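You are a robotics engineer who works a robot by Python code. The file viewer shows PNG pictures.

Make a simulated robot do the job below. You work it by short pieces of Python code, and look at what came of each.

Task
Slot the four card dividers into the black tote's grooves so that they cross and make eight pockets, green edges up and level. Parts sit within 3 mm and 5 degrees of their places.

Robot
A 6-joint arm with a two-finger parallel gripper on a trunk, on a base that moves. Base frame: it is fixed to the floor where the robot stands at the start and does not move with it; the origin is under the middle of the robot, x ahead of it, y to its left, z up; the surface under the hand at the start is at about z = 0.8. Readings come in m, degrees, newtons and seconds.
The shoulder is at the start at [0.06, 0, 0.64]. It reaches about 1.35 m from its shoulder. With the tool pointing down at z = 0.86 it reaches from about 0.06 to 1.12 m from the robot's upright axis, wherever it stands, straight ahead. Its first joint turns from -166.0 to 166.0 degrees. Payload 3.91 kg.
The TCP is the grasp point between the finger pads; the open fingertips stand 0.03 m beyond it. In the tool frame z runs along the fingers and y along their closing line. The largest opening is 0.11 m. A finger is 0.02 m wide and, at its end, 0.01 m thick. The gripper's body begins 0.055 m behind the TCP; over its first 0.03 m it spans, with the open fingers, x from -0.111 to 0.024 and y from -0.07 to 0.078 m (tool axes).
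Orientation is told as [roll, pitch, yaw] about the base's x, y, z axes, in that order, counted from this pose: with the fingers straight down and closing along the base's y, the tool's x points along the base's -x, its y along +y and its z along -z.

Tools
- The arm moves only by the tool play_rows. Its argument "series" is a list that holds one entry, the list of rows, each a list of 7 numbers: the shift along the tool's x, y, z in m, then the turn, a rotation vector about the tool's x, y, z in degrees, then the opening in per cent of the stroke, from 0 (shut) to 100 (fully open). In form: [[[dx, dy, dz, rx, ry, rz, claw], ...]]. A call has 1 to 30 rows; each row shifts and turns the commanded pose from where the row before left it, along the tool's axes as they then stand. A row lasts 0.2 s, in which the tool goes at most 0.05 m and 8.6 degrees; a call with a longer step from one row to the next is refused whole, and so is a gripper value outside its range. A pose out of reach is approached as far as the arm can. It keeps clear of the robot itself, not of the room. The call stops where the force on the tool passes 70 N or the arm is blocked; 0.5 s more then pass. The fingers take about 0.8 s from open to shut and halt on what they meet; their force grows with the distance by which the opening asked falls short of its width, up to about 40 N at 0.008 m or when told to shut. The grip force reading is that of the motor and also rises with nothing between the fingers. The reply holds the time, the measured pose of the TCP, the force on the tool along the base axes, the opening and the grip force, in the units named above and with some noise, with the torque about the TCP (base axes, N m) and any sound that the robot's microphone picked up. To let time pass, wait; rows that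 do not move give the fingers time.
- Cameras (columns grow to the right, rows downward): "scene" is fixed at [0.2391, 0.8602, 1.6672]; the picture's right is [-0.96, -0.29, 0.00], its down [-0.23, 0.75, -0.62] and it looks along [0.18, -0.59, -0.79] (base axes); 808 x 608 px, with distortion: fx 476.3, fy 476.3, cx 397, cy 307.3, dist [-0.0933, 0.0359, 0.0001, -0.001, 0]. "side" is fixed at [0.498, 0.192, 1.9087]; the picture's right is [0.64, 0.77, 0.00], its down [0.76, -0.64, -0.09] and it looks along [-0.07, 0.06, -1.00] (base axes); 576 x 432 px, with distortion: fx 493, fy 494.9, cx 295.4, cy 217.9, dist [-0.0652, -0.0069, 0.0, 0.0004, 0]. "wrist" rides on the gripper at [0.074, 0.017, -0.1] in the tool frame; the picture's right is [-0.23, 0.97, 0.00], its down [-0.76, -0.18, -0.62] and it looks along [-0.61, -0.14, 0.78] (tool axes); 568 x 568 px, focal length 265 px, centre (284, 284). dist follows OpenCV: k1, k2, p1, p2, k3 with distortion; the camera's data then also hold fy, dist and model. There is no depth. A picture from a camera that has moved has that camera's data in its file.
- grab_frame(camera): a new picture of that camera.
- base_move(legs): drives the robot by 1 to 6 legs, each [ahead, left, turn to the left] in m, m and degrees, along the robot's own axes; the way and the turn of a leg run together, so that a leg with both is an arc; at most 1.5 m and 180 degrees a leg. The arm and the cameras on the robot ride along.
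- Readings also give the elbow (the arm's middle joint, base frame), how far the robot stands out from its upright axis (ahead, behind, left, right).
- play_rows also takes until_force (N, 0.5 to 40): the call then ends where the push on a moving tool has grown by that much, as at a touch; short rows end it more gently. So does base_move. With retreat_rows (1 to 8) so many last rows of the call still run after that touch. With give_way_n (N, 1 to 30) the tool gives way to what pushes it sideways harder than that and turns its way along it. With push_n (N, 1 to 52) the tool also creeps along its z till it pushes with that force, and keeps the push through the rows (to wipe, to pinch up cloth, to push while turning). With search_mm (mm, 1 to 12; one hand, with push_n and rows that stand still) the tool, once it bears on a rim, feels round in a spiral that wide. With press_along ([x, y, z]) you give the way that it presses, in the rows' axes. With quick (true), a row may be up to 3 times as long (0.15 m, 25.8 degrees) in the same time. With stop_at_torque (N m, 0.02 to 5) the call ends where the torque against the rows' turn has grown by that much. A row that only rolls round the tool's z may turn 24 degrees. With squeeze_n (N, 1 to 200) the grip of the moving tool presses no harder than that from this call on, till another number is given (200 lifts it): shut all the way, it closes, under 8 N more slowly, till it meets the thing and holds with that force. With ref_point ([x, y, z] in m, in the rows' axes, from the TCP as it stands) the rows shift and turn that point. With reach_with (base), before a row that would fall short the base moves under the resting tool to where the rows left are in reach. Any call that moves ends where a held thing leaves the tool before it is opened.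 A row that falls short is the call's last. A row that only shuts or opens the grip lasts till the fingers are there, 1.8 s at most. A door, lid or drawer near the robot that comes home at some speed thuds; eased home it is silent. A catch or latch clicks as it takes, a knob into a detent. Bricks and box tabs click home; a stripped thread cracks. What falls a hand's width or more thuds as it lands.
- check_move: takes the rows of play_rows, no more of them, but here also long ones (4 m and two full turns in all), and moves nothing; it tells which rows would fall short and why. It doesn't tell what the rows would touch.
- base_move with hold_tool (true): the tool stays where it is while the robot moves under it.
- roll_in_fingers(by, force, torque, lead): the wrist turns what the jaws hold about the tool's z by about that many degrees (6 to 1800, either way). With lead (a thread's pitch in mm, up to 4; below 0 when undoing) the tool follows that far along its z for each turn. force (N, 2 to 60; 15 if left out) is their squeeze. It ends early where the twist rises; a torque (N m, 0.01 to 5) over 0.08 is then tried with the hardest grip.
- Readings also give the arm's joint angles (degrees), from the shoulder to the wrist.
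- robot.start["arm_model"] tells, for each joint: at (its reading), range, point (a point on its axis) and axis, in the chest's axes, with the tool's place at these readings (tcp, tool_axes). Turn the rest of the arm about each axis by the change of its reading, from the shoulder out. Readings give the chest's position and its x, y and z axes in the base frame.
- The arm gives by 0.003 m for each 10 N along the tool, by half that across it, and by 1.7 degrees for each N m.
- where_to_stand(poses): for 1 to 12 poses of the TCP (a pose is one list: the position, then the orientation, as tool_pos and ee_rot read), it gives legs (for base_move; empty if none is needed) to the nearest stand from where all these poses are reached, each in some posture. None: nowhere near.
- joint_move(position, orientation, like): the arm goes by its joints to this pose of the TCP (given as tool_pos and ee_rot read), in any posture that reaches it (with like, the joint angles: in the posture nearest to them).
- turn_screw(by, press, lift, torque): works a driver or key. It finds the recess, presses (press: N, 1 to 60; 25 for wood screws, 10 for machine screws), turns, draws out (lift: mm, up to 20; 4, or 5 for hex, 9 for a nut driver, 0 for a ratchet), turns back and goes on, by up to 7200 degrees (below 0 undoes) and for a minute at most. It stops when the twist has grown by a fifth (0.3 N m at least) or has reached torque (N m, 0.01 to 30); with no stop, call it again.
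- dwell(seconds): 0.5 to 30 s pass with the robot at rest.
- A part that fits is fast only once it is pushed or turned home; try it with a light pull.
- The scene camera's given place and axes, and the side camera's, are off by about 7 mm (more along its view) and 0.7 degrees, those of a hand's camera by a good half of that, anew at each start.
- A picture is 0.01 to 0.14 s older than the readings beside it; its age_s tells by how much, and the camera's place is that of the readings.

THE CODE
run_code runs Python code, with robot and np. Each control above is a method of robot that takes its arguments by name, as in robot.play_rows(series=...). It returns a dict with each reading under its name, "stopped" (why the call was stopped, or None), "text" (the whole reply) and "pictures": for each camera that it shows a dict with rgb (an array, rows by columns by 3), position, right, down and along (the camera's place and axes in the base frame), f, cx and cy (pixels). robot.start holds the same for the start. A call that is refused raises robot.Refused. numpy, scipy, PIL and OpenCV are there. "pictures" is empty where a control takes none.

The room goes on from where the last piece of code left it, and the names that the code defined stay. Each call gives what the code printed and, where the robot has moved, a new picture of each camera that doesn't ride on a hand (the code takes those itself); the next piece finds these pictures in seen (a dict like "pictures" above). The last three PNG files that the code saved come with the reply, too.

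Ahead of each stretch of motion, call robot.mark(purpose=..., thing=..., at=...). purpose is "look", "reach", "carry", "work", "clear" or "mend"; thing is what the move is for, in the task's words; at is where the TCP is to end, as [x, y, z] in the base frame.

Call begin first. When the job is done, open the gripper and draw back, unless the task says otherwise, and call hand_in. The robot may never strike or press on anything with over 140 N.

Request:
begin()

```text
The code runs in /workdir/runs/start0.
t: 0.0
tool_pos: [0.5985, -0.1172, 1.1519]
ee_rot: [0.0, -0.2, 0.0]
force: [0.4, -0.8, -0.2]
torque: [0.0, -0.03, 0.01]
width: 0.1102
grasp_force: 0.1
joint angles: [12.3, -3.2, 0.0, 84.8, 0.1, 98.2, -12.3]
elbow: [0.0716, -0.0013, 1.2327]
robot x, y, heading: [0.0012, 0.0028, 0.2]
stands out: [0.713, 0.305, 0.305, 0.305]
chest position: [0.0611, -0.0009, 0.6392]
chest axes: [[1.0, 0.0, -0.0027], [0.0, 1.0, 0.0004], [0.0027, -0.0004, 1.0]]
at 0 s; pictures: scene, side
```

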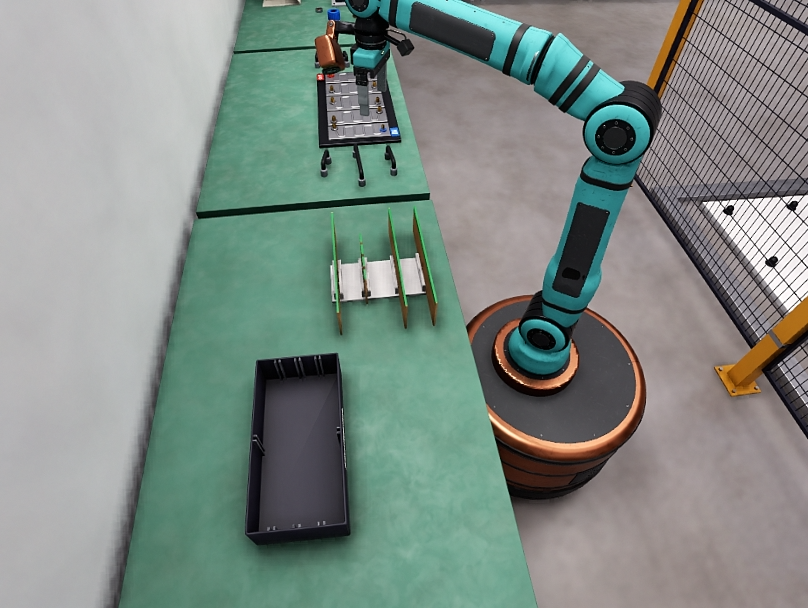

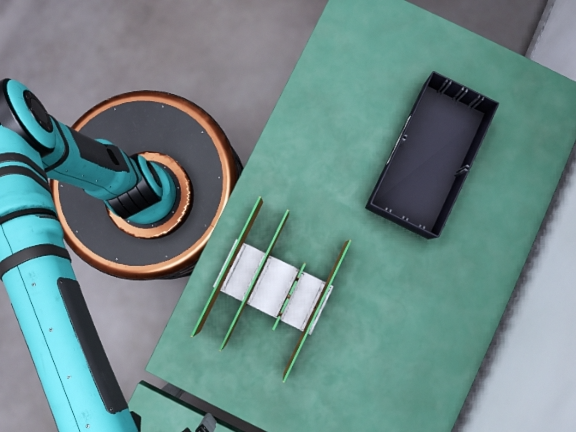

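```python
from PIL import Image
import cv2
print(robot.start.keys())
for k,v in robot.start.items():
    if k not in ('pictures',): print(k, v)
P=robot.start['pictures']
for n,p in P.items():
    print(n,{k:v for k,v in p.items() if k!='rgb'})
def crop(img,box,s,name):
    im=Image.fromarray(img).crop(box); im=im.resize((im.width*s,im.height*s),Image.LANCZOS); im.save(name)
crop(P['scene']['rgb'],(310,190,460,350),7,'a.png')
crop(P['scene']['rgb'],(225,335,375,560),5,'b.png')
r=robot.grab_frame(camera='wrist')
print(r['text'])
Image.fromarray(r['pictures']['wrist']['rgb']).resize((1136,1136),Image.LANCZOS).save('c.png')
```

```text
dict_keys(['stopped', 'text', 't', 'tool_pos', 'ee_rot', 'force', 'torque', 'width', 'grasp_force', 'joint angles', 'elbow', 'robot x, y, heading', 'stands out', 'chest position', 'chest axes', 'pictures', 'arm_model'])
stopped None
text t: 0.0
tool_pos: [0.5985, -0.1172, 1.1519]
ee_rot: [0.0, -0.2, 0.0]
force: [0.4, -0.8, -0.2]
torque: [0.0, -0.03, 0.01]
width: 0.1102
grasp_force: 0.1
joint angles: [12.3, -3.2, 0.0, 84.8, 0.1, 98.2, -12.3]
elbow: [0.0716, -0.0013, 1.2327]
robot x, y, heading: [0.0012, 0.0028, 0.2]
stands out: [0.713, 0.305, 0.305, 0.305]
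chest position: [0.0611, -0.0009, 0.6392]
chest axes: [[1.0, 0.0, -0.0027], [0.0, 1.0, 0.0004], [0.0027, -0.0004, 1.0]]
t 0.0
tool_pos [0.5985, -0.1172, 1.1519]
ee_rot [0.0, -0.2, 0.0]
force [0.4, -0.8, -0.2]
torque [0.0, -0.03, 0.01]
width 0.1102
grasp_force 0.1
joint angles [12.3, -3.2, 0.0, 84.8, 0.1, 98.2, -12.3]
elbow [0.0716, -0.0013, 1.2327]
robot x, y, heading [0.0012, 0.0028, 0.2]
stands out [0.713, 0.305, 0.305, 0.305]
chest position [0.0611, -0.0009, 0.6392]
chest axes [[1.0, 0.0, -0.0027], [0.0, 1.0, 0.0004], [0.0027, -0.0004, 1.0]]
arm_model {'at': [12.34, -3.19, 0.0, 84.81, 0.06, 98.17, -12.34], 'range': [[-164.0, 164.0], [-84.0, 118.0], [0.0, 0.0], [2.0, 147.0], [-164.0, 164.0], [-115.0, 115.0], [-172.0, 172.0]], 'point': [[-0.0013, 0.0002, -0.1493], [-0.0017, 0.0002, 0.0007], [-0.0119, 0.0024, 0.1782], [0.0095, -0.0023, 0.5952], [0.172, -0.0379, 0.6669], [0.5314, -0.1166, 0.7221], [0.5319, -0.1166, 0.6521]], 'axis': [[0.0027, -0.0004, -1.0], [0.2138, 0.9769, 0.0002], [0.0, 0.0, 0.0], [0.2138, 0.9769, 0.0002], [0.966, -0.2114, 0.1485], [0.2136, 0.9769, 0.0012], [0.0065, -0.0002, -1.0]], 'slides': [False, False, False, False, False, False, False], 'tcp': [0.5328, -0.1166, 0.5172], 'tool_axes': [[-1.0, -0.0001, -0.0065], [-0.0001, 1.0, -0.0002], [0.0065, -0.0002, -1.0]]}
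scene {'position': array([0.2391, 0.8602, 1.6672]), 'right': array([-0.9579, -0.287 ,  0.    ]), 'down': array([-0.2254,  0.7523, -0.619 ]), 'along': array([ 0.1777, -0.5929, -0.7854]), 'f': 476.3, 'cx': 397.0, 'cy': 307.3, 'fy': 476.3, 'dist': array([-0.0933,  0.0359,  0.0001, -0.001 ,  0.    ]), 'model': 'radial', 'age_s': 0.068}
wrist {'position': array([ 0.5245, -0.1003,  1.2519]), 'right': array([2.266e-01, 9.740e-01, 5.000e-04]), 'down': array([ 0.7607, -0.1773,  0.6244]), 'along': array([ 0.6083, -0.1411, -0.7811]), 'f': 265.1, 'cx': 284.0, 'cy': 284.0, 'age_s': 0.021}
side {'position': array([0.498 , 0.192 , 1.9087]), 'right': array([0.6422, 0.7666, 0.    ]), 'down': array([ 0.7634, -0.6395, -0.0911]), 'along': array([-0.0698,  0.0585, -0.9958]), 'f': 493.0, 'cx': 295.4, 'cy': 217.9, 'fy': 494.9, 'dist': array([-0.0652, -0.0069,  0.    ,  0.0004,  0.    ]), 'model': 'radial', 'age_s': 0.061}
taken
at 0 s; pictures: a.png, b.png, c.png
```

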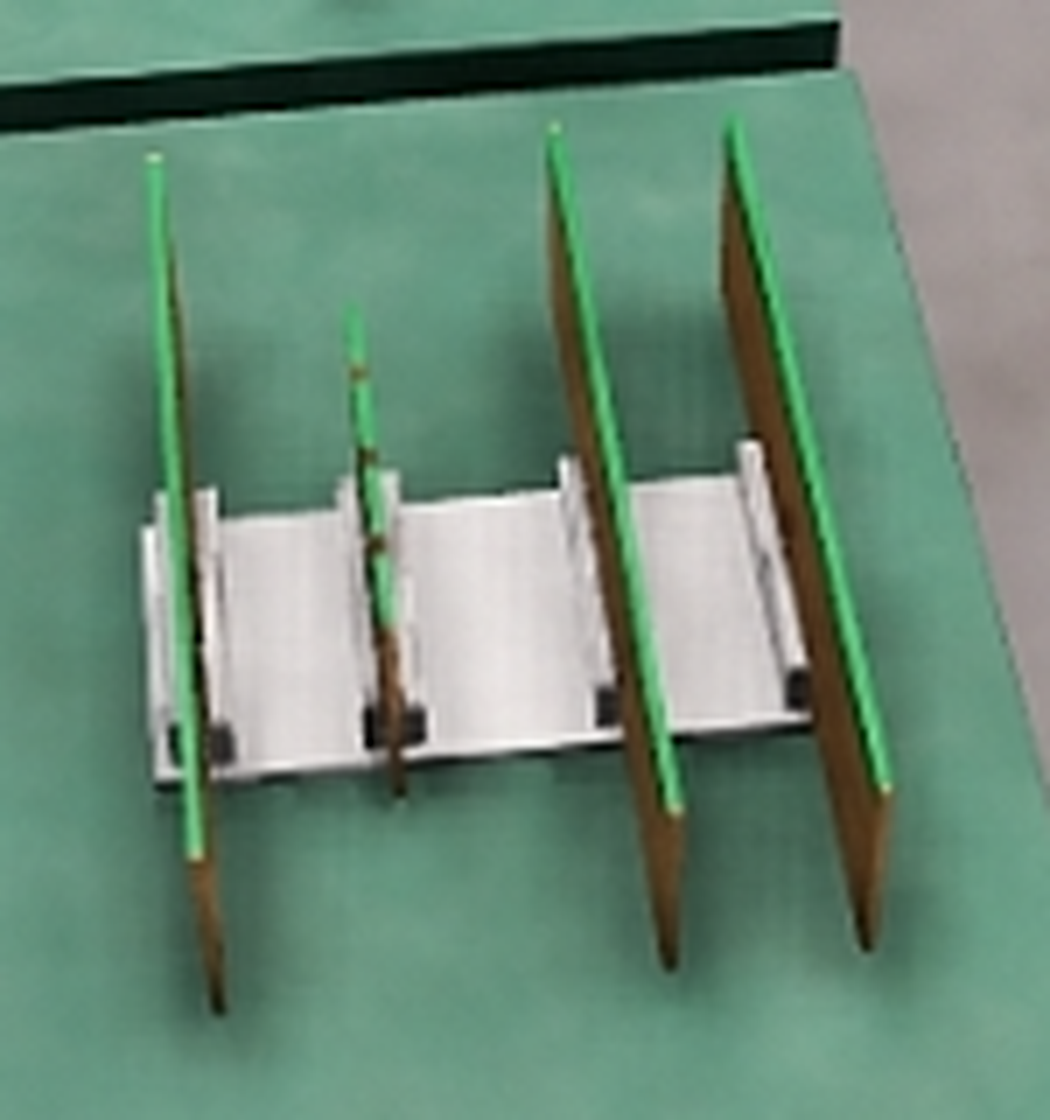

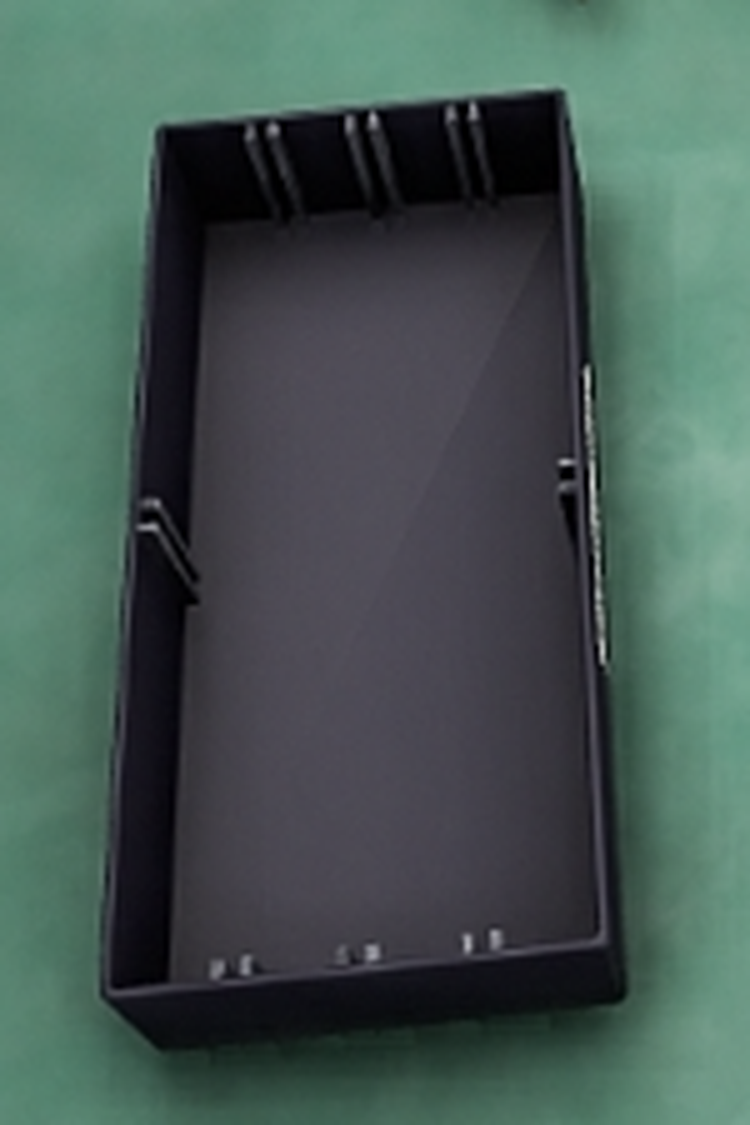

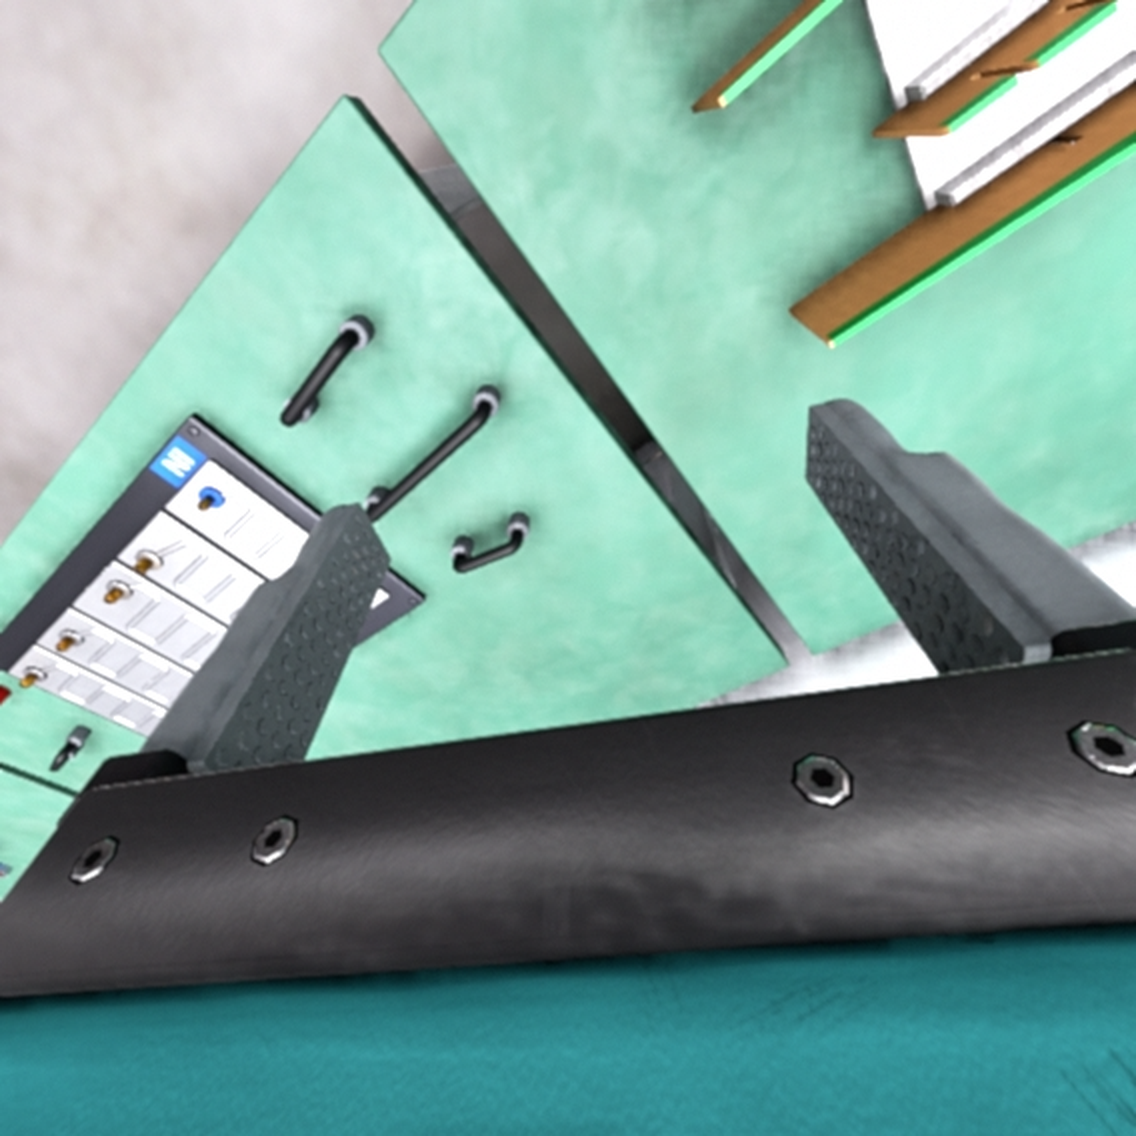

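```python
def avg(cam,n=8):
    L=[]
    for i in range(n):
        p=robot.grab_frame(camera=cam)['pictures'][cam]; L.append(p['rgb'].astype(float))
    p=dict(p); p['rgb']=np.clip(np.mean(L,0)+0.5,0,255).astype(np.uint8); p['f32']=np.mean(L,0)
    return p
S0=avg('scene'); D0=avg('side'); W0=avg('wrist')
from PIL import ImageDraw
def cropg(img,box,s,name,step=10,gamma=1.0,pts=None,lines=None):
    a=img
    if gamma!=1.0: a=(255*(img/255.)**gamma).astype(np.uint8)
    im=Image.fromarray(a).crop(box); im=im.resize((im.width*s,im.height*s),Image.BICUBIC)
    d=ImageDraw.Draw(im)
    for x in range((box[0]//step+1)*step,box[2],step):
        X=(x-box[0]+0.5)*s; d.line([(X,0),(X,8)],fill=(255,255,0)); d.text((X+2,8),str(x),fill=(255,255,0))
    for y in range((box[1]//step+1)*step,box[3],step):
        Y=(y-box[1]+0.5)*s; d.line([(0,Y),(8,Y)],fill=(255,255,0)); d.text((10,Y-4),str(y),fill=(255,255,0))
    T=lambda q:((q[0]-box[0]+0.5)*s,(q[1]-box[1]+0.5)*s)
    if pts is not None:
        for q in pts:
            X,Y=T(q); d.ellipse([X-2,Y-2,X+2,Y+2],outline=(255,0,0))
    if lines is not None:
        for l in lines: d.line([T(q) for q in l],fill=(255,0,0))
    im.save(name)
cropg(D0['rgb'],(180,185,365,395),6,'a.png')
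cropg(D0['rgb'],(355,60,510,250),6,'b.png',gamma=0.6)
cropg(S0['rgb'],(235,340,365,555),6,'c.png',gamma=0.6)
```

```text
at 0 s; pictures: a.png, b.png, c.png
```

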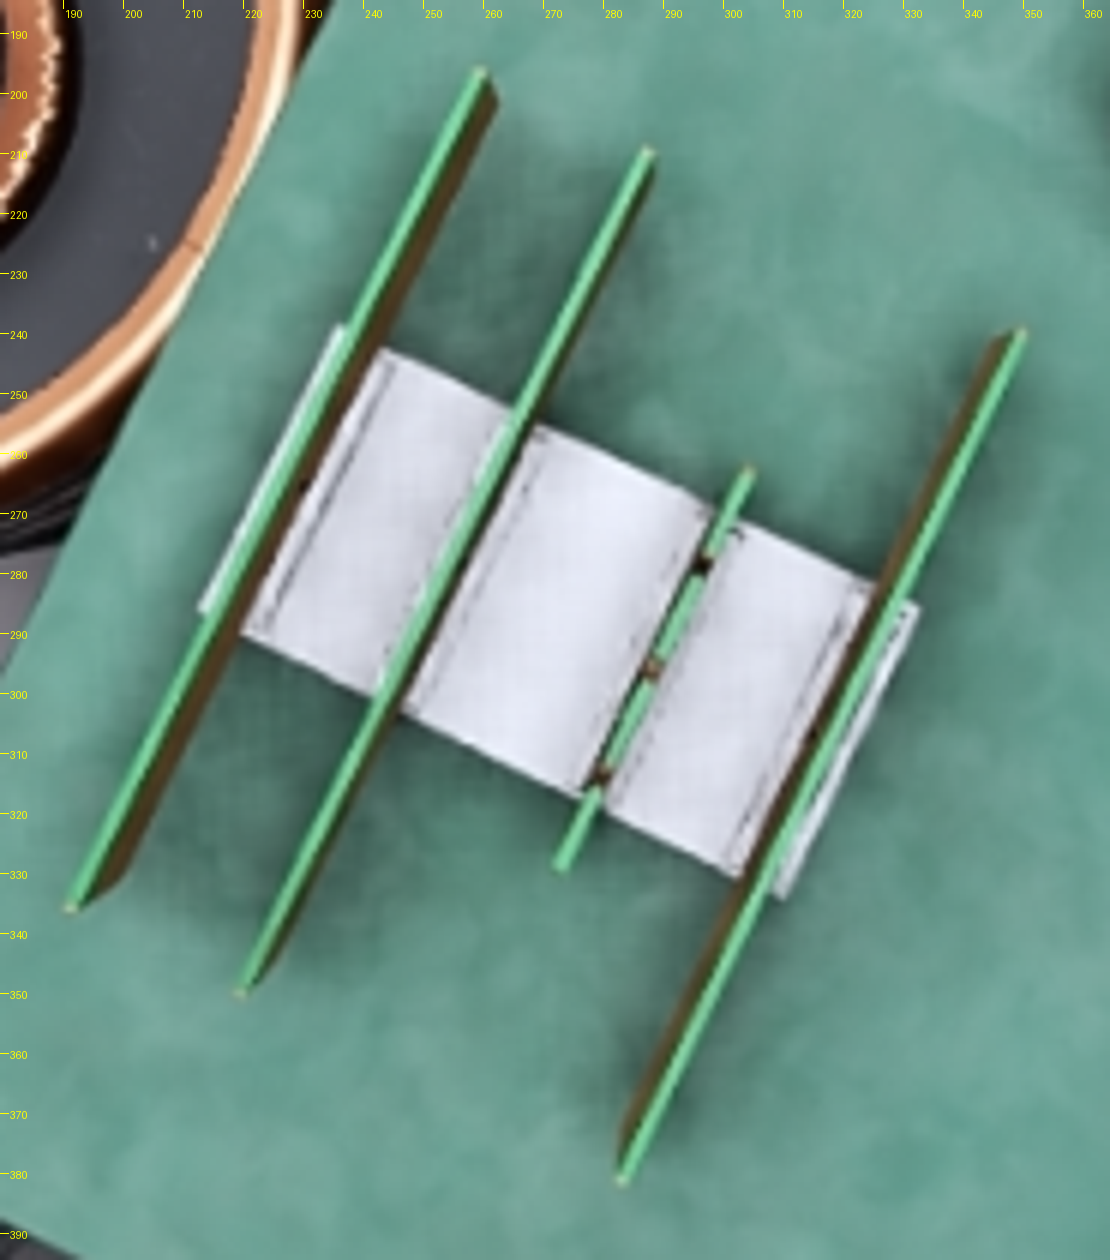

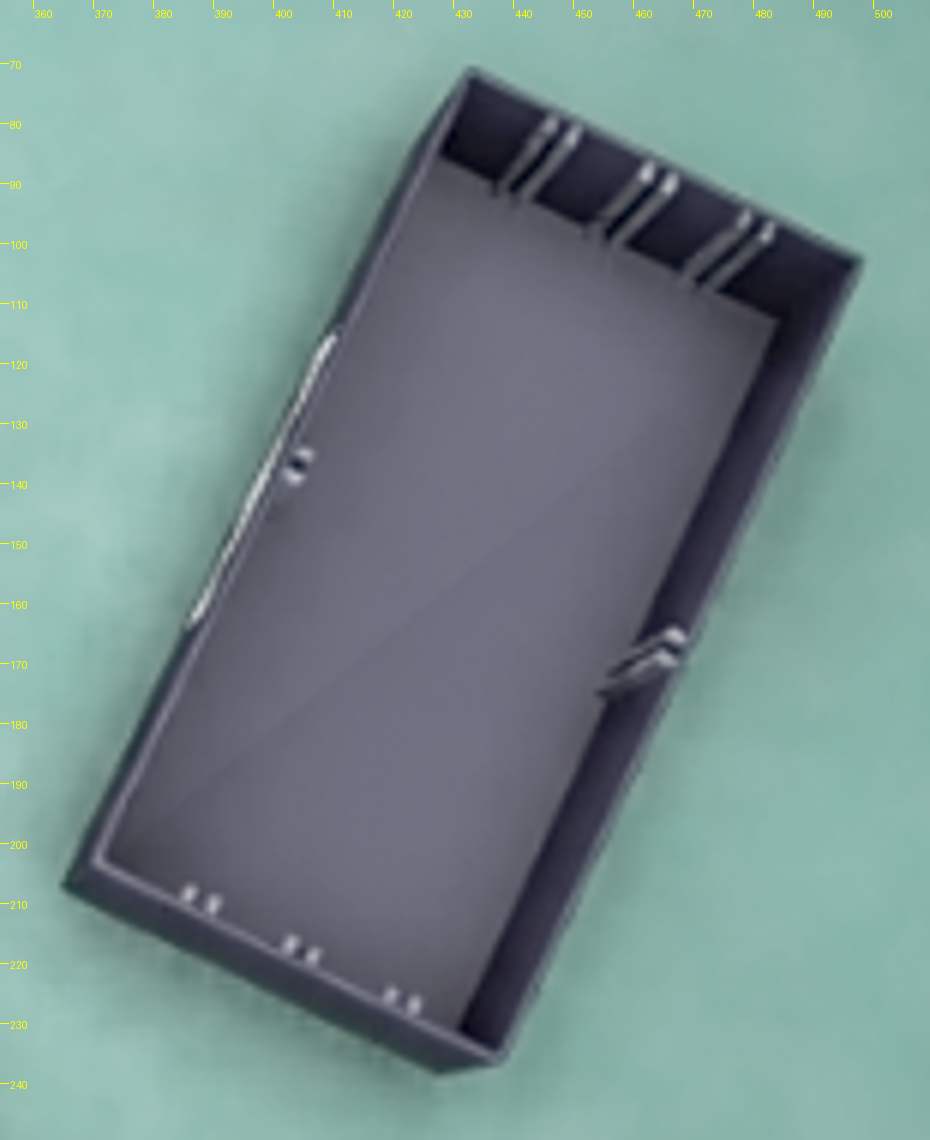

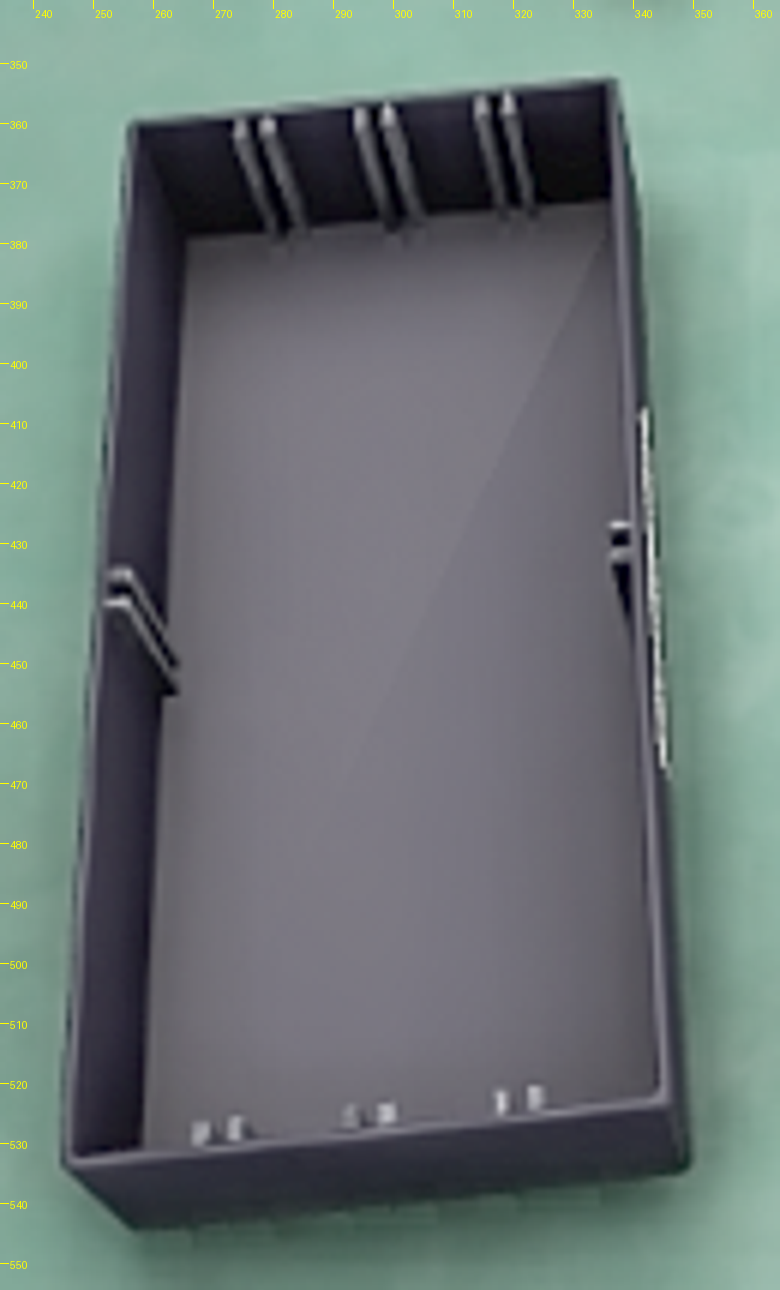

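```python
np.set_printoptions(precision=4,suppress=True,linewidth=150)
from scipy.spatial.transform import Rotation as Rot
def camR(p):
    R=np.array([p['right'],p['down'],p['along']]); u,s,vt=np.linalg.svd(R); return u@vt
def K(p): return np.array([[p['f'],0,p['cx']],[0,p.get('fy',p['f']),p['cy']],[0,0,1.]])
def Dd(p): return np.array(p.get('dist',np.zeros(5)),float)
def proj(p,X):
    X=np.atleast_2d(X); c=(X-p['position'])@camR(p).T
    return cv2.projectPoints(c.reshape(-1,1,3),np.zeros(3),np.zeros(3),K(p),Dd(p))[0].reshape(-1,2)
def ray(p,uv):
    n=cv2.undistortPoints(np.array(uv,float).reshape(1,1,2),K(p),Dd(p)).ravel()
    d=camR(p).T@np.array([n[0],n[1],1]); return d/np.linalg.norm(d)
def onz(p,uv,z):
    d=ray(p,uv); o=np.array(p['position']); return o+d*(z-o[2])/d[2]
def tri(obs):
    A=np.zeros((3,3));b=np.zeros(3)
    for p,uv in obs:
        d=ray(p,uv);M=np.eye(3)-np.outer(d,d);A+=M;b+=M@p['position']
    X=np.linalg.solve(A,b)
    return X,[np.round(proj(p,X)[0]-uv,1) for p,uv in obs]
def px(box,s,q): return np.array([box[0]+q[0]/s-0.5,box[1]+q[1]/s-0.5])
sa=lambda *q:px((310,190),7,q); da=lambda *q:px((180,185),6,q)
sb=lambda *q:px((235,340),6,q); db=lambda *q:px((355,60),6,q)
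wa=lambda *q:px((0,0),2,q)
OBS={
'L1a':[(S0,sa(886,789)),(D0,da(481,72))],'L1b':[(S0,sa(731,119)),(D0,da(71,908))],
'L2a':[(S0,sa(676,809)),(D0,da(648,151))],'L2b':[(S0,sa(554,127)),(D0,da(240,993)),(W0,wa(722,102))],
'Sa':[(S0,sa(388,627)),(D0,da(749,469))],'Sb':[(S0,sa(352,306)),(D0,da(559,871)),(W0,wa(948,129))],
'L3a':[(S0,sa(195,856)),(D0,da(1020,333))],'L3b':[(S0,sa(154,158)),(D0,da(621,1182)),(W0,wa(831,344))],
'L3b_bot':[(D0,da(620,1135)),(W0,wa(792,312))],
'L3a_bot':[(S0,sa(220,1015)),(D0,da(995,340))],
'L1a_bot':[(S0,sa(868,950)),(D0,da(495,100))],
'T1':[(S0,sb(131,122)),(D0,db(503,1062))],'T2':[(S0,sb(616,79)),(D0,db(95,862))],
'T3':[(S0,sb(667,1102)),(D0,db(471,68))],'T4':[(S0,sb(64,1164)),(D0,db(863,259))],
'T3bot':[(S0,sb(691,1168))],
'T1inbot':[(S0,sb(186,238))],
'tablecorner':[(S0,sa(853,69)),(D0,np.array([146,369.5])),(W0,wa(379,50))],
}
X={}
for k,o in OBS.items():
    if len(o)>1:
        X[k],e=tri(o); print(k,X[k],e)
        if len(o)>2: print('   ',tri(o[:2]),tri(o[1:]))
for a,b in [('L1a','L1b'),('L2a','L2b'),('L3a','L3b'),('Sa','Sb'),('T1','T2'),('T3','T2'),('T4','T3'),('T4','T1')]:
    d=X[a]-X[b]; print(a,b,np.linalg.norm(d),np.degrees(np.arctan2(d[1],d[0])),(X[a]+X[b])/2)
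```

```text
L1a [0.3423 0.2239 0.8739] [array([ 0.1, -0. ]), array([0.1, 0. ])]
L1b [ 0.4736 -0.072   0.8683] [array([-0.3,  0. ]), array([-0.3, -0.2])]
L2a [0.4015 0.2511 0.8754] [array([-0.,  0.]), array([-0., -0.])]
L2b [ 0.5284 -0.0282  0.8934] [array([-0.5, -2.2]), array([ 2.5, -5.4]), array([-7.4,  5.9])]
    (array([ 0.5334, -0.0441,  0.8724]), [array([-0.4,  0. ]), array([-0.4, -0.2])]) (array([ 0.5287, -0.0296,  0.9355]), [array([-1.2, -1.3]), array([0.5, 4.7])])
Sa [0.5092 0.2069 0.8761] [array([-0.,  0.]), array([-0., -0.])]
Sb [0.5653 0.0823 0.8976] [array([-0.5, -3. ]), array([ 2.6, -5.9]), array([-9.8,  6.1])]
    (array([0.572 , 0.0674, 0.8729]), [array([-0.4,  0. ]), array([-0.4, -0.2])]) (array([0.564 , 0.0747, 0.9282]), [array([-1.5, -2. ]), array([-1.1,  6.5])])
L3a [0.5344 0.31   0.8758] [array([ 0.2, -0. ]), array([0.2, 0.1])]
L3b [0.6589 0.0317 0.898 ] [array([-1. , -2.7]), array([ 2.7, -5.4]), array([-7. ,  1.5])]
    (array([0.6661, 0.0164, 0.8751]), [array([-0.5,  0. ]), array([-0.5, -0.3])]) (array([0.6537, 0.0276, 0.9262]), [array([-0.9, -2.8]), array([-1.6,  5. ])])
L3b_bot [0.6514 0.0264 0.8604] [array([-1. , -2.8]), array([-1.2,  4.8])]
L3a_bot [0.5337 0.3107 0.7938] [array([ 0.4, -0. ]), array([0.4, 0.2])]
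L1a_bot [0.3421 0.224  0.7907] [array([ 0.4, -0. ]), array([0.3, 0.2])]
T1 [0.6509 0.4616 0.8637] [array([ 0., -0.]), array([0., 0.])]
T2 [0.5034 0.397  0.8607] [array([-0.,  0.]), array([-0., -0.])]
T3 [0.3719 0.6983 0.8602] [array([ 1.1, -0.1]), array([0.8, 0.3])]
T4 [0.5191 0.762  0.8629] [array([ 1.3, -0.1]), array([0.9, 0.3])]
tablecorner [ 0.458  -0.2103  0.7915] [array([-0.4, -0.8]), array([ 0.5, -4.5]), array([-2. ,  7.2])]
    (array([ 0.4621, -0.224 ,  0.7765]), [array([-0.9,  0.1]), array([-1. , -0.6])]) (array([ 0.4676, -0.1832,  0.8858]), [array([-0.2, -0. ]), array([0.4, 0.3])])
L1a L1b 0.3237831848614003 113.9331365006753 [0.4079 0.076  0.8711]
L2a L2b 0.30726851323015536 114.42939283437333 [0.465  0.1114 0.8844]
L3a L3b 0.3056913344825523 114.09556138865929 [0.5966 0.1709 0.8869]
Sa Sb 0.13837264105837285 114.22632295054531 [0.5372 0.1446 0.8868]
T1 T2 0.1610352995138367 23.65325966249326 [0.5772 0.4293 0.8622]
T3 T2 0.3288136446031746 113.5770749532076 [0.4377 0.5477 0.8604]
T4 T3 0.16038488620423733 23.38154321499356 [0.4455 0.7302 0.8616]
T4 T1 0.3280534820356096 113.6899357926012 [0.585  0.6118 0.8633]
at 0 s; pictures: none, as the robot has not moved
```

```python
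for i in range(4):
    r=robot.grab_frame(camera='wrist'); p=r['pictures']['wrist']; print(list(r.keys()),p['position'],p['right'],p['along'])
for k,uv in [('L2b',wa(722,102)),('Sb',wa(948,129)),('L3b',wa(831,344))]:
    for z in (0.875,0.885,0.895): print(k,onz(W0,uv,z))
print(onz(W0,wa(379,50),0.8),onz(W0,wa(792,312),0.805))
print(robot.where_to_stand(poses=[[0.54,0.137,0.88,0,0,-66],[0.41,0.076,0.88,0,0,-66],[0.6,0.17,0.88,0,0,-66],[0.51,0.58,0.87,0,0,23.6],[0.51,0.58,0.87,0,0,-66],[0.51,0.58,1.0,0,0,-66]])['text'])
cropg(W0['rgb'],(330,0,568,200),5,'a.png')
cropg(S0['rgb'],(300,0,430,130),8,'b.png')
```

```text
['stopped', 'text', 'taken', 'pictures'] [ 0.5245 -0.1003  1.2519] [0.2266 0.974  0.0005] [ 0.6083 -0.1411 -0.7811]
['stopped', 'text', 'taken', 'pictures'] [ 0.5245 -0.1003  1.2519] [0.2266 0.974  0.0005] [ 0.6083 -0.1411 -0.7811]
['stopped', 'text', 'taken', 'pictures'] [ 0.5245 -0.1003  1.2519] [0.2266 0.974  0.0005] [ 0.6083 -0.1411 -0.7811]
['stopped', 'text', 'taken', 'pictures'] [ 0.5245 -0.1003  1.2519] [0.2266 0.974  0.0005] [ 0.6083 -0.1411 -0.7811]
L2b [ 0.5255 -0.0164  0.875 ]
L2b [ 0.5255 -0.0187  0.885 ]
L2b [ 0.5255 -0.0209  0.895 ]
Sb [0.5648 0.1035 0.875 ]
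Sb [0.5638 0.0981 0.885 ]
Sb [0.5627 0.0927 0.895 ]
L3b [0.6677 0.0494 0.875 ]
L3b [0.6639 0.0454 0.885 ]
L3b [0.6601 0.0415 0.895 ]
[ 0.4539 -0.203   0.8   ] [0.6626 0.0459 0.805 ]
legs: []
at 0 s; pictures: scene, side, a.png, b.png
```

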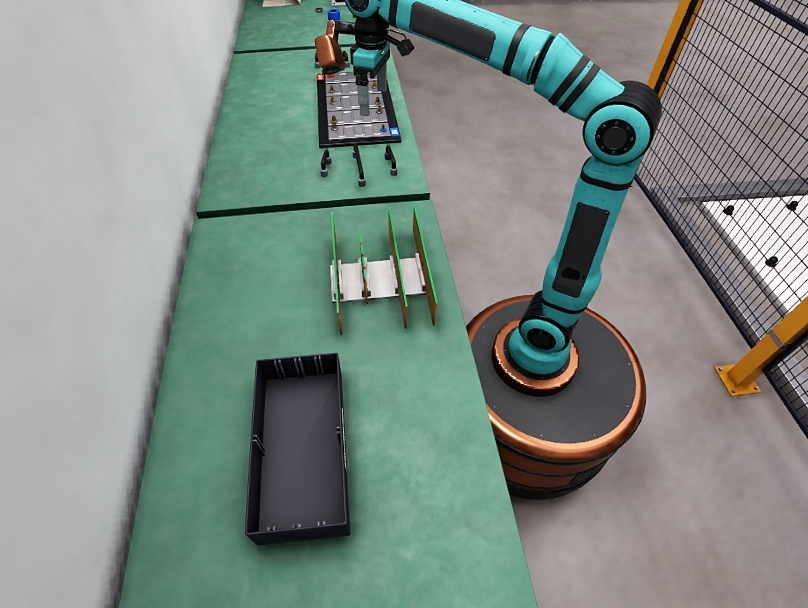

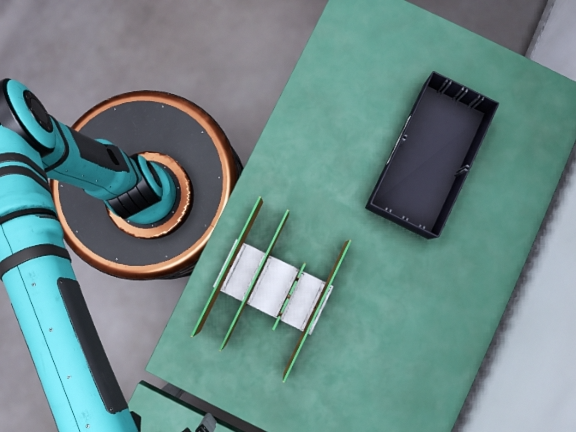

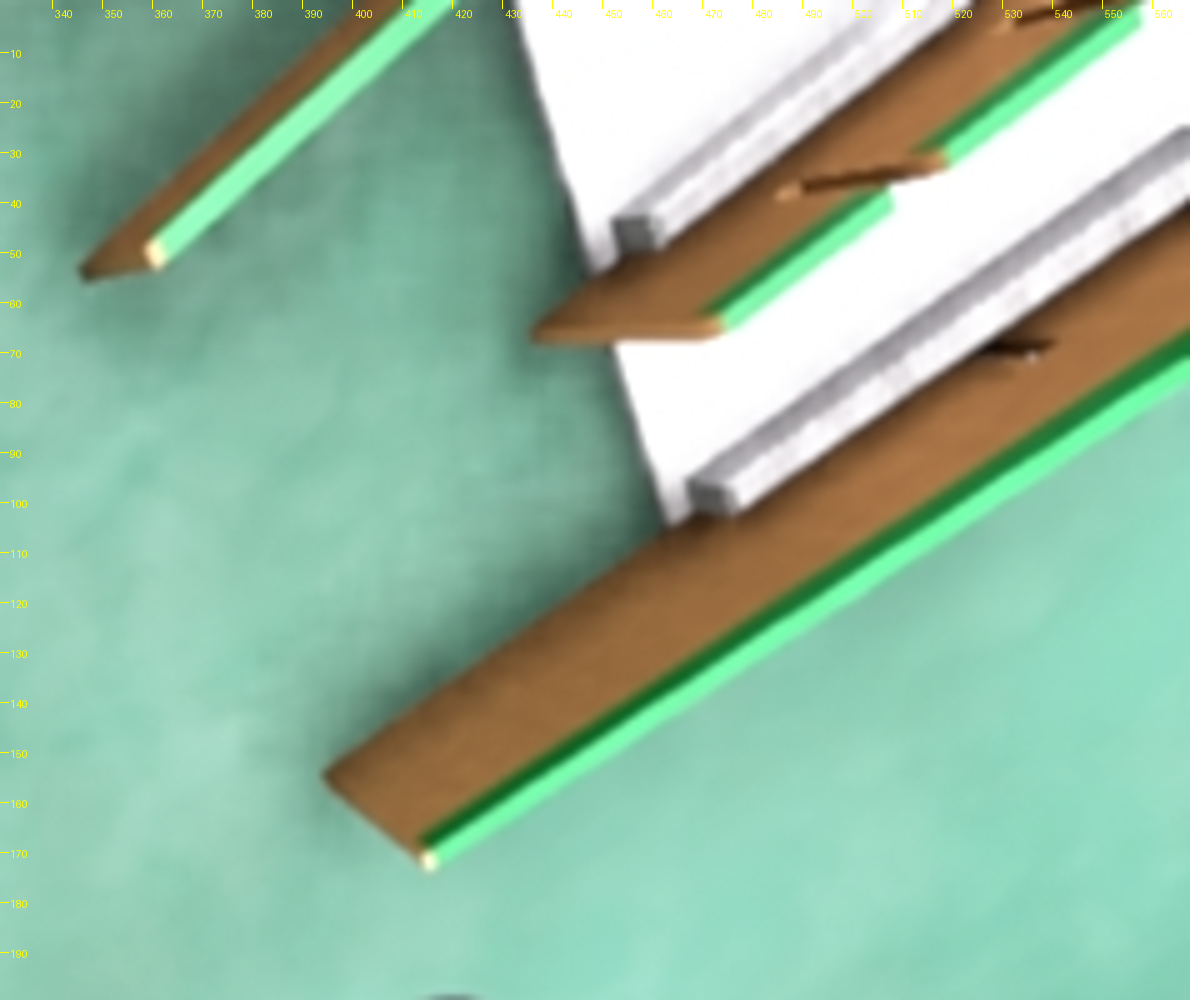

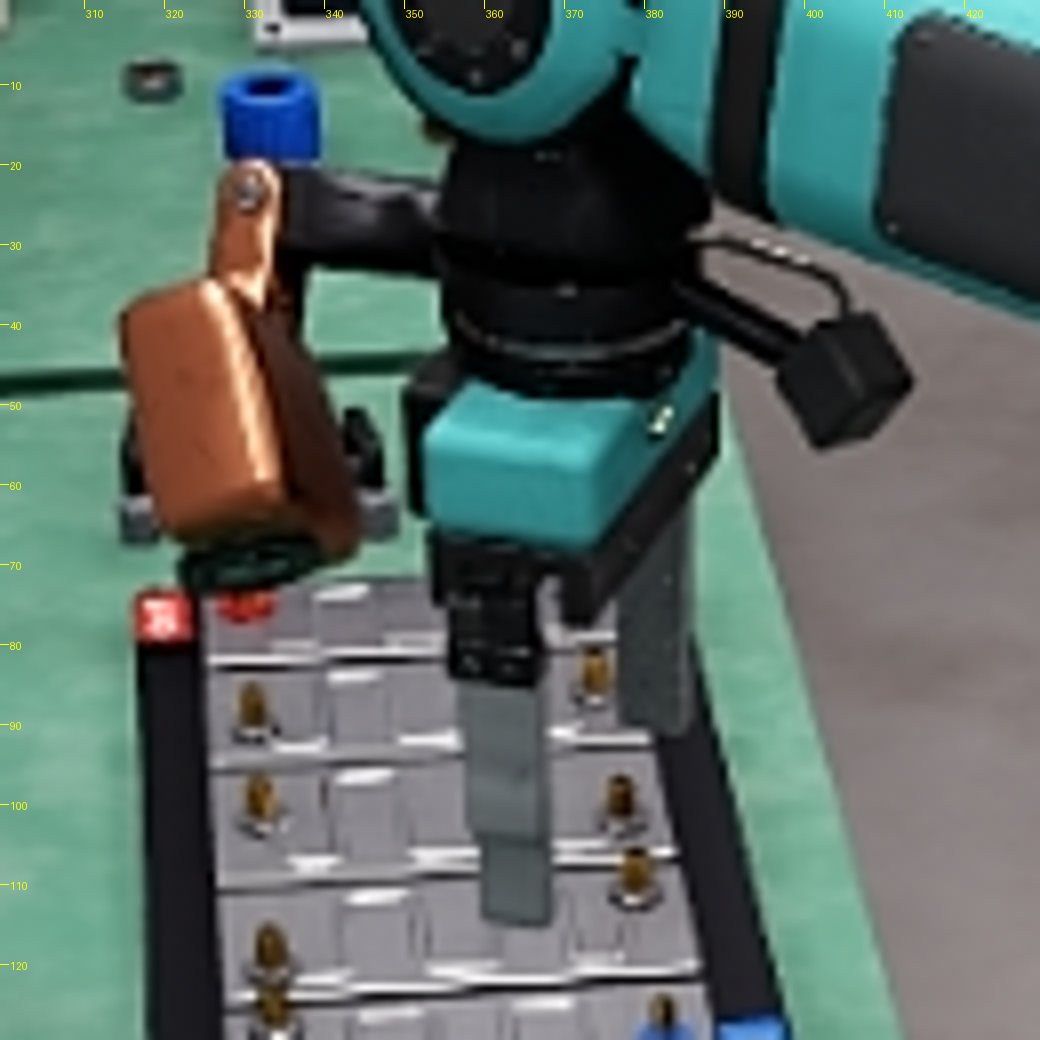

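```python
R0=np.diag([-1.,1,-1])
def Rt(roll,pitch,yaw): return Rot.from_euler('xyz',[roll,pitch,yaw],degrees=True).as_matrix()@R0
def eul(R): return Rot.from_matrix(R@R0.T).as_euler('xyz',degrees=True)
def orth(R):
    u,s,vt=np.linalg.svd(R); return u@vt
Rs=orth(np.array(robot.start['chest axes']).T@np.array(robot.start['arm_model']['tool_axes']).T)
print(eul(Rs))
Rct=camR(W0)@Rs            # rows: camera axes in tool frame
pct=Rs.T@(W0['position']-np.array(robot.start['tool_pos']))
print(Rct,pct)
def toolpose(w):
    R=camR(w).T@Rct; return w['position']-R@pct,R
cmd={'p':np.array(robot.start['tool_pos']),'R':Rs.copy(),'g':100.}
def mkrows(poses,p=None,R=None):
    p=cmd['p'] if p is None else p; R=cmd['R'] if R is None else R
    rows=[]
    for q,Q,g in poses:
        rows.append([float(v) for v in list(R.T@(q-p))+list(Rot.from_matrix(R.T@Q).as_rotvec(degrees=True))+[g]]); p,R=q,Q
    return rows
def ease(n): 
    t=np.arange(1,n+1)/n; return (1-np.cos(np.pi*t))/2
def line(p1,R1,g1,n,sm=True):
    p0,Ra,g0=cmd['p'],cmd['R'],cmd['g']; rv=Rot.from_matrix(Ra.T@R1).as_rotvec()
    ss=ease(n) if sm else np.arange(1,n+1)/n
    return [(p0+(np.array(p1)-p0)*s,Ra@Rot.from_rotvec(rv*s).as_matrix(),g0+(g1-g0)*s) for s in ss]
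def play(poses,**kw):
    r=robot.play_rows(series=[mkrows(poses)],**kw)
    cmd['p'],cmd['R'],cmd['g']=np.array(poses[-1][0]),poses[-1][1],poses[-1][2]
    print('stopped',r['stopped'],'pos',r['tool_pos'],'rot',r['ee_rot'],'F',r['force'],'T',r['torque'],'w',r['width'],'gf',r['grasp_force'], 'cmd',cmd['p'],eul(cmd['R']))
    return r
robot.mark(purpose='reach',thing='short card divider',at=[0.533,0.163,0.885])
r=play(line([0.540,0.135,1.06],Rt(0,0,-58),45,12))
print(r['text'])
W1=avg('wrist');S1=avg('scene');D1=avg('side')
p,R=toolpose(W1);print(p,eul(R))
cropg(W1['rgb'],(0,0,568,400),3,'a.png',step=20)
```

```text
[ 0.0115 -0.2177  0.0056]
[[-0.2267  0.974   0.0005]
 [-0.763  -0.1772 -0.6216]
 [-0.6053 -0.1413  0.7834]] [ 0.0736  0.0169 -0.1003]
stopped None pos [0.5386, 0.1353, 1.0629] rot [-0.2, -0.2, -58.0] F [-0.2, -0.8, -0.8] T [-0.01, 0.01, -0.03] w 0.0499 gf 0.0 cmd [0.54  0.135 1.06 ] [  0.   0. -58.]
t: 3.7
tool_pos: [0.5386, 0.1353, 1.0629]
ee_rot: [-0.2, -0.2, -58.0]
force: [-0.2, -0.8, -0.8]
torque: [-0.01, 0.01, -0.03]
width: 0.0499
grasp_force: 0.0
joint angles: [-15.9, -9.5, 0.0, 100.5, -0.2, 89.0, 74.0]
elbow: [0.0077, -0.0133, 1.2311]
joints allow a turn about the tool's z of: [90.0, -240.0]
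robot x, y, heading: [0.0012, 0.0028, 0.2]
stands out: [0.657, 0.305, 0.305, 0.305]
chest position: [0.0607, -0.0005, 0.6392]
chest axes: [[1.0, 0.0, -0.0021], [0.0, 1.0, -0.0003], [0.0021, 0.0003, 1.0]]
[0.5396 0.1348 1.0634] [ -0.2346  -0.2156 -57.9446]
at 4 s; pictures: scene, side, a.png
```

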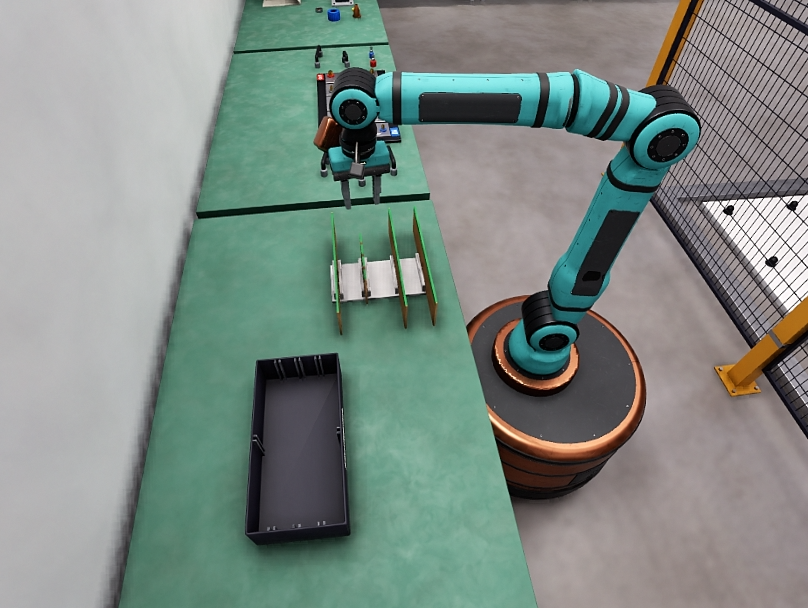

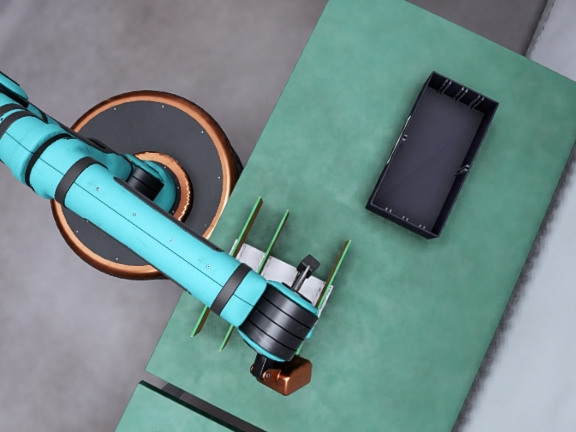

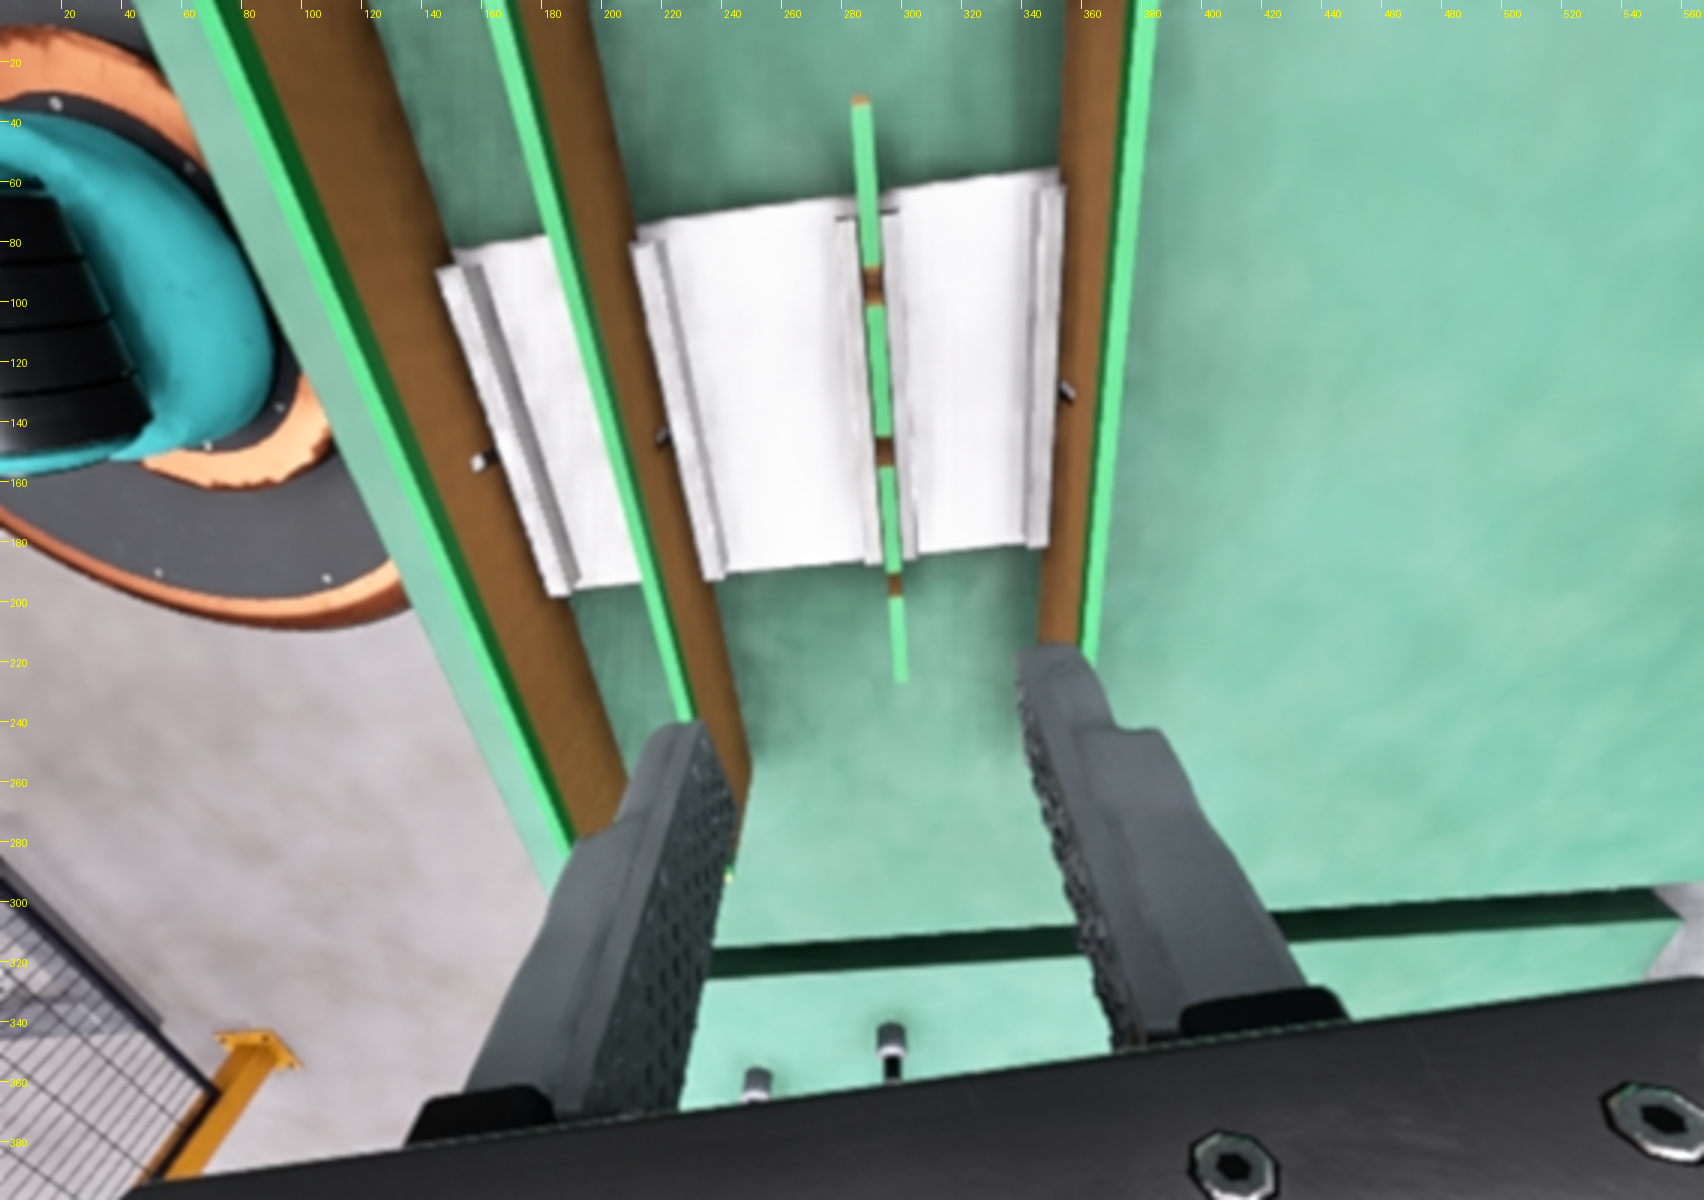

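```python
cropg(W1['rgb'],(230,15,380,240),6,'a.png')
cropg(W1['rgb'],(170,200,400,380),6,'b.png',gamma=0.8)
cropg(S1['rgb'],(315,165,445,345),8,'c.png')
```

```text
at 4 s; pictures: a.png, b.png, c.png
```

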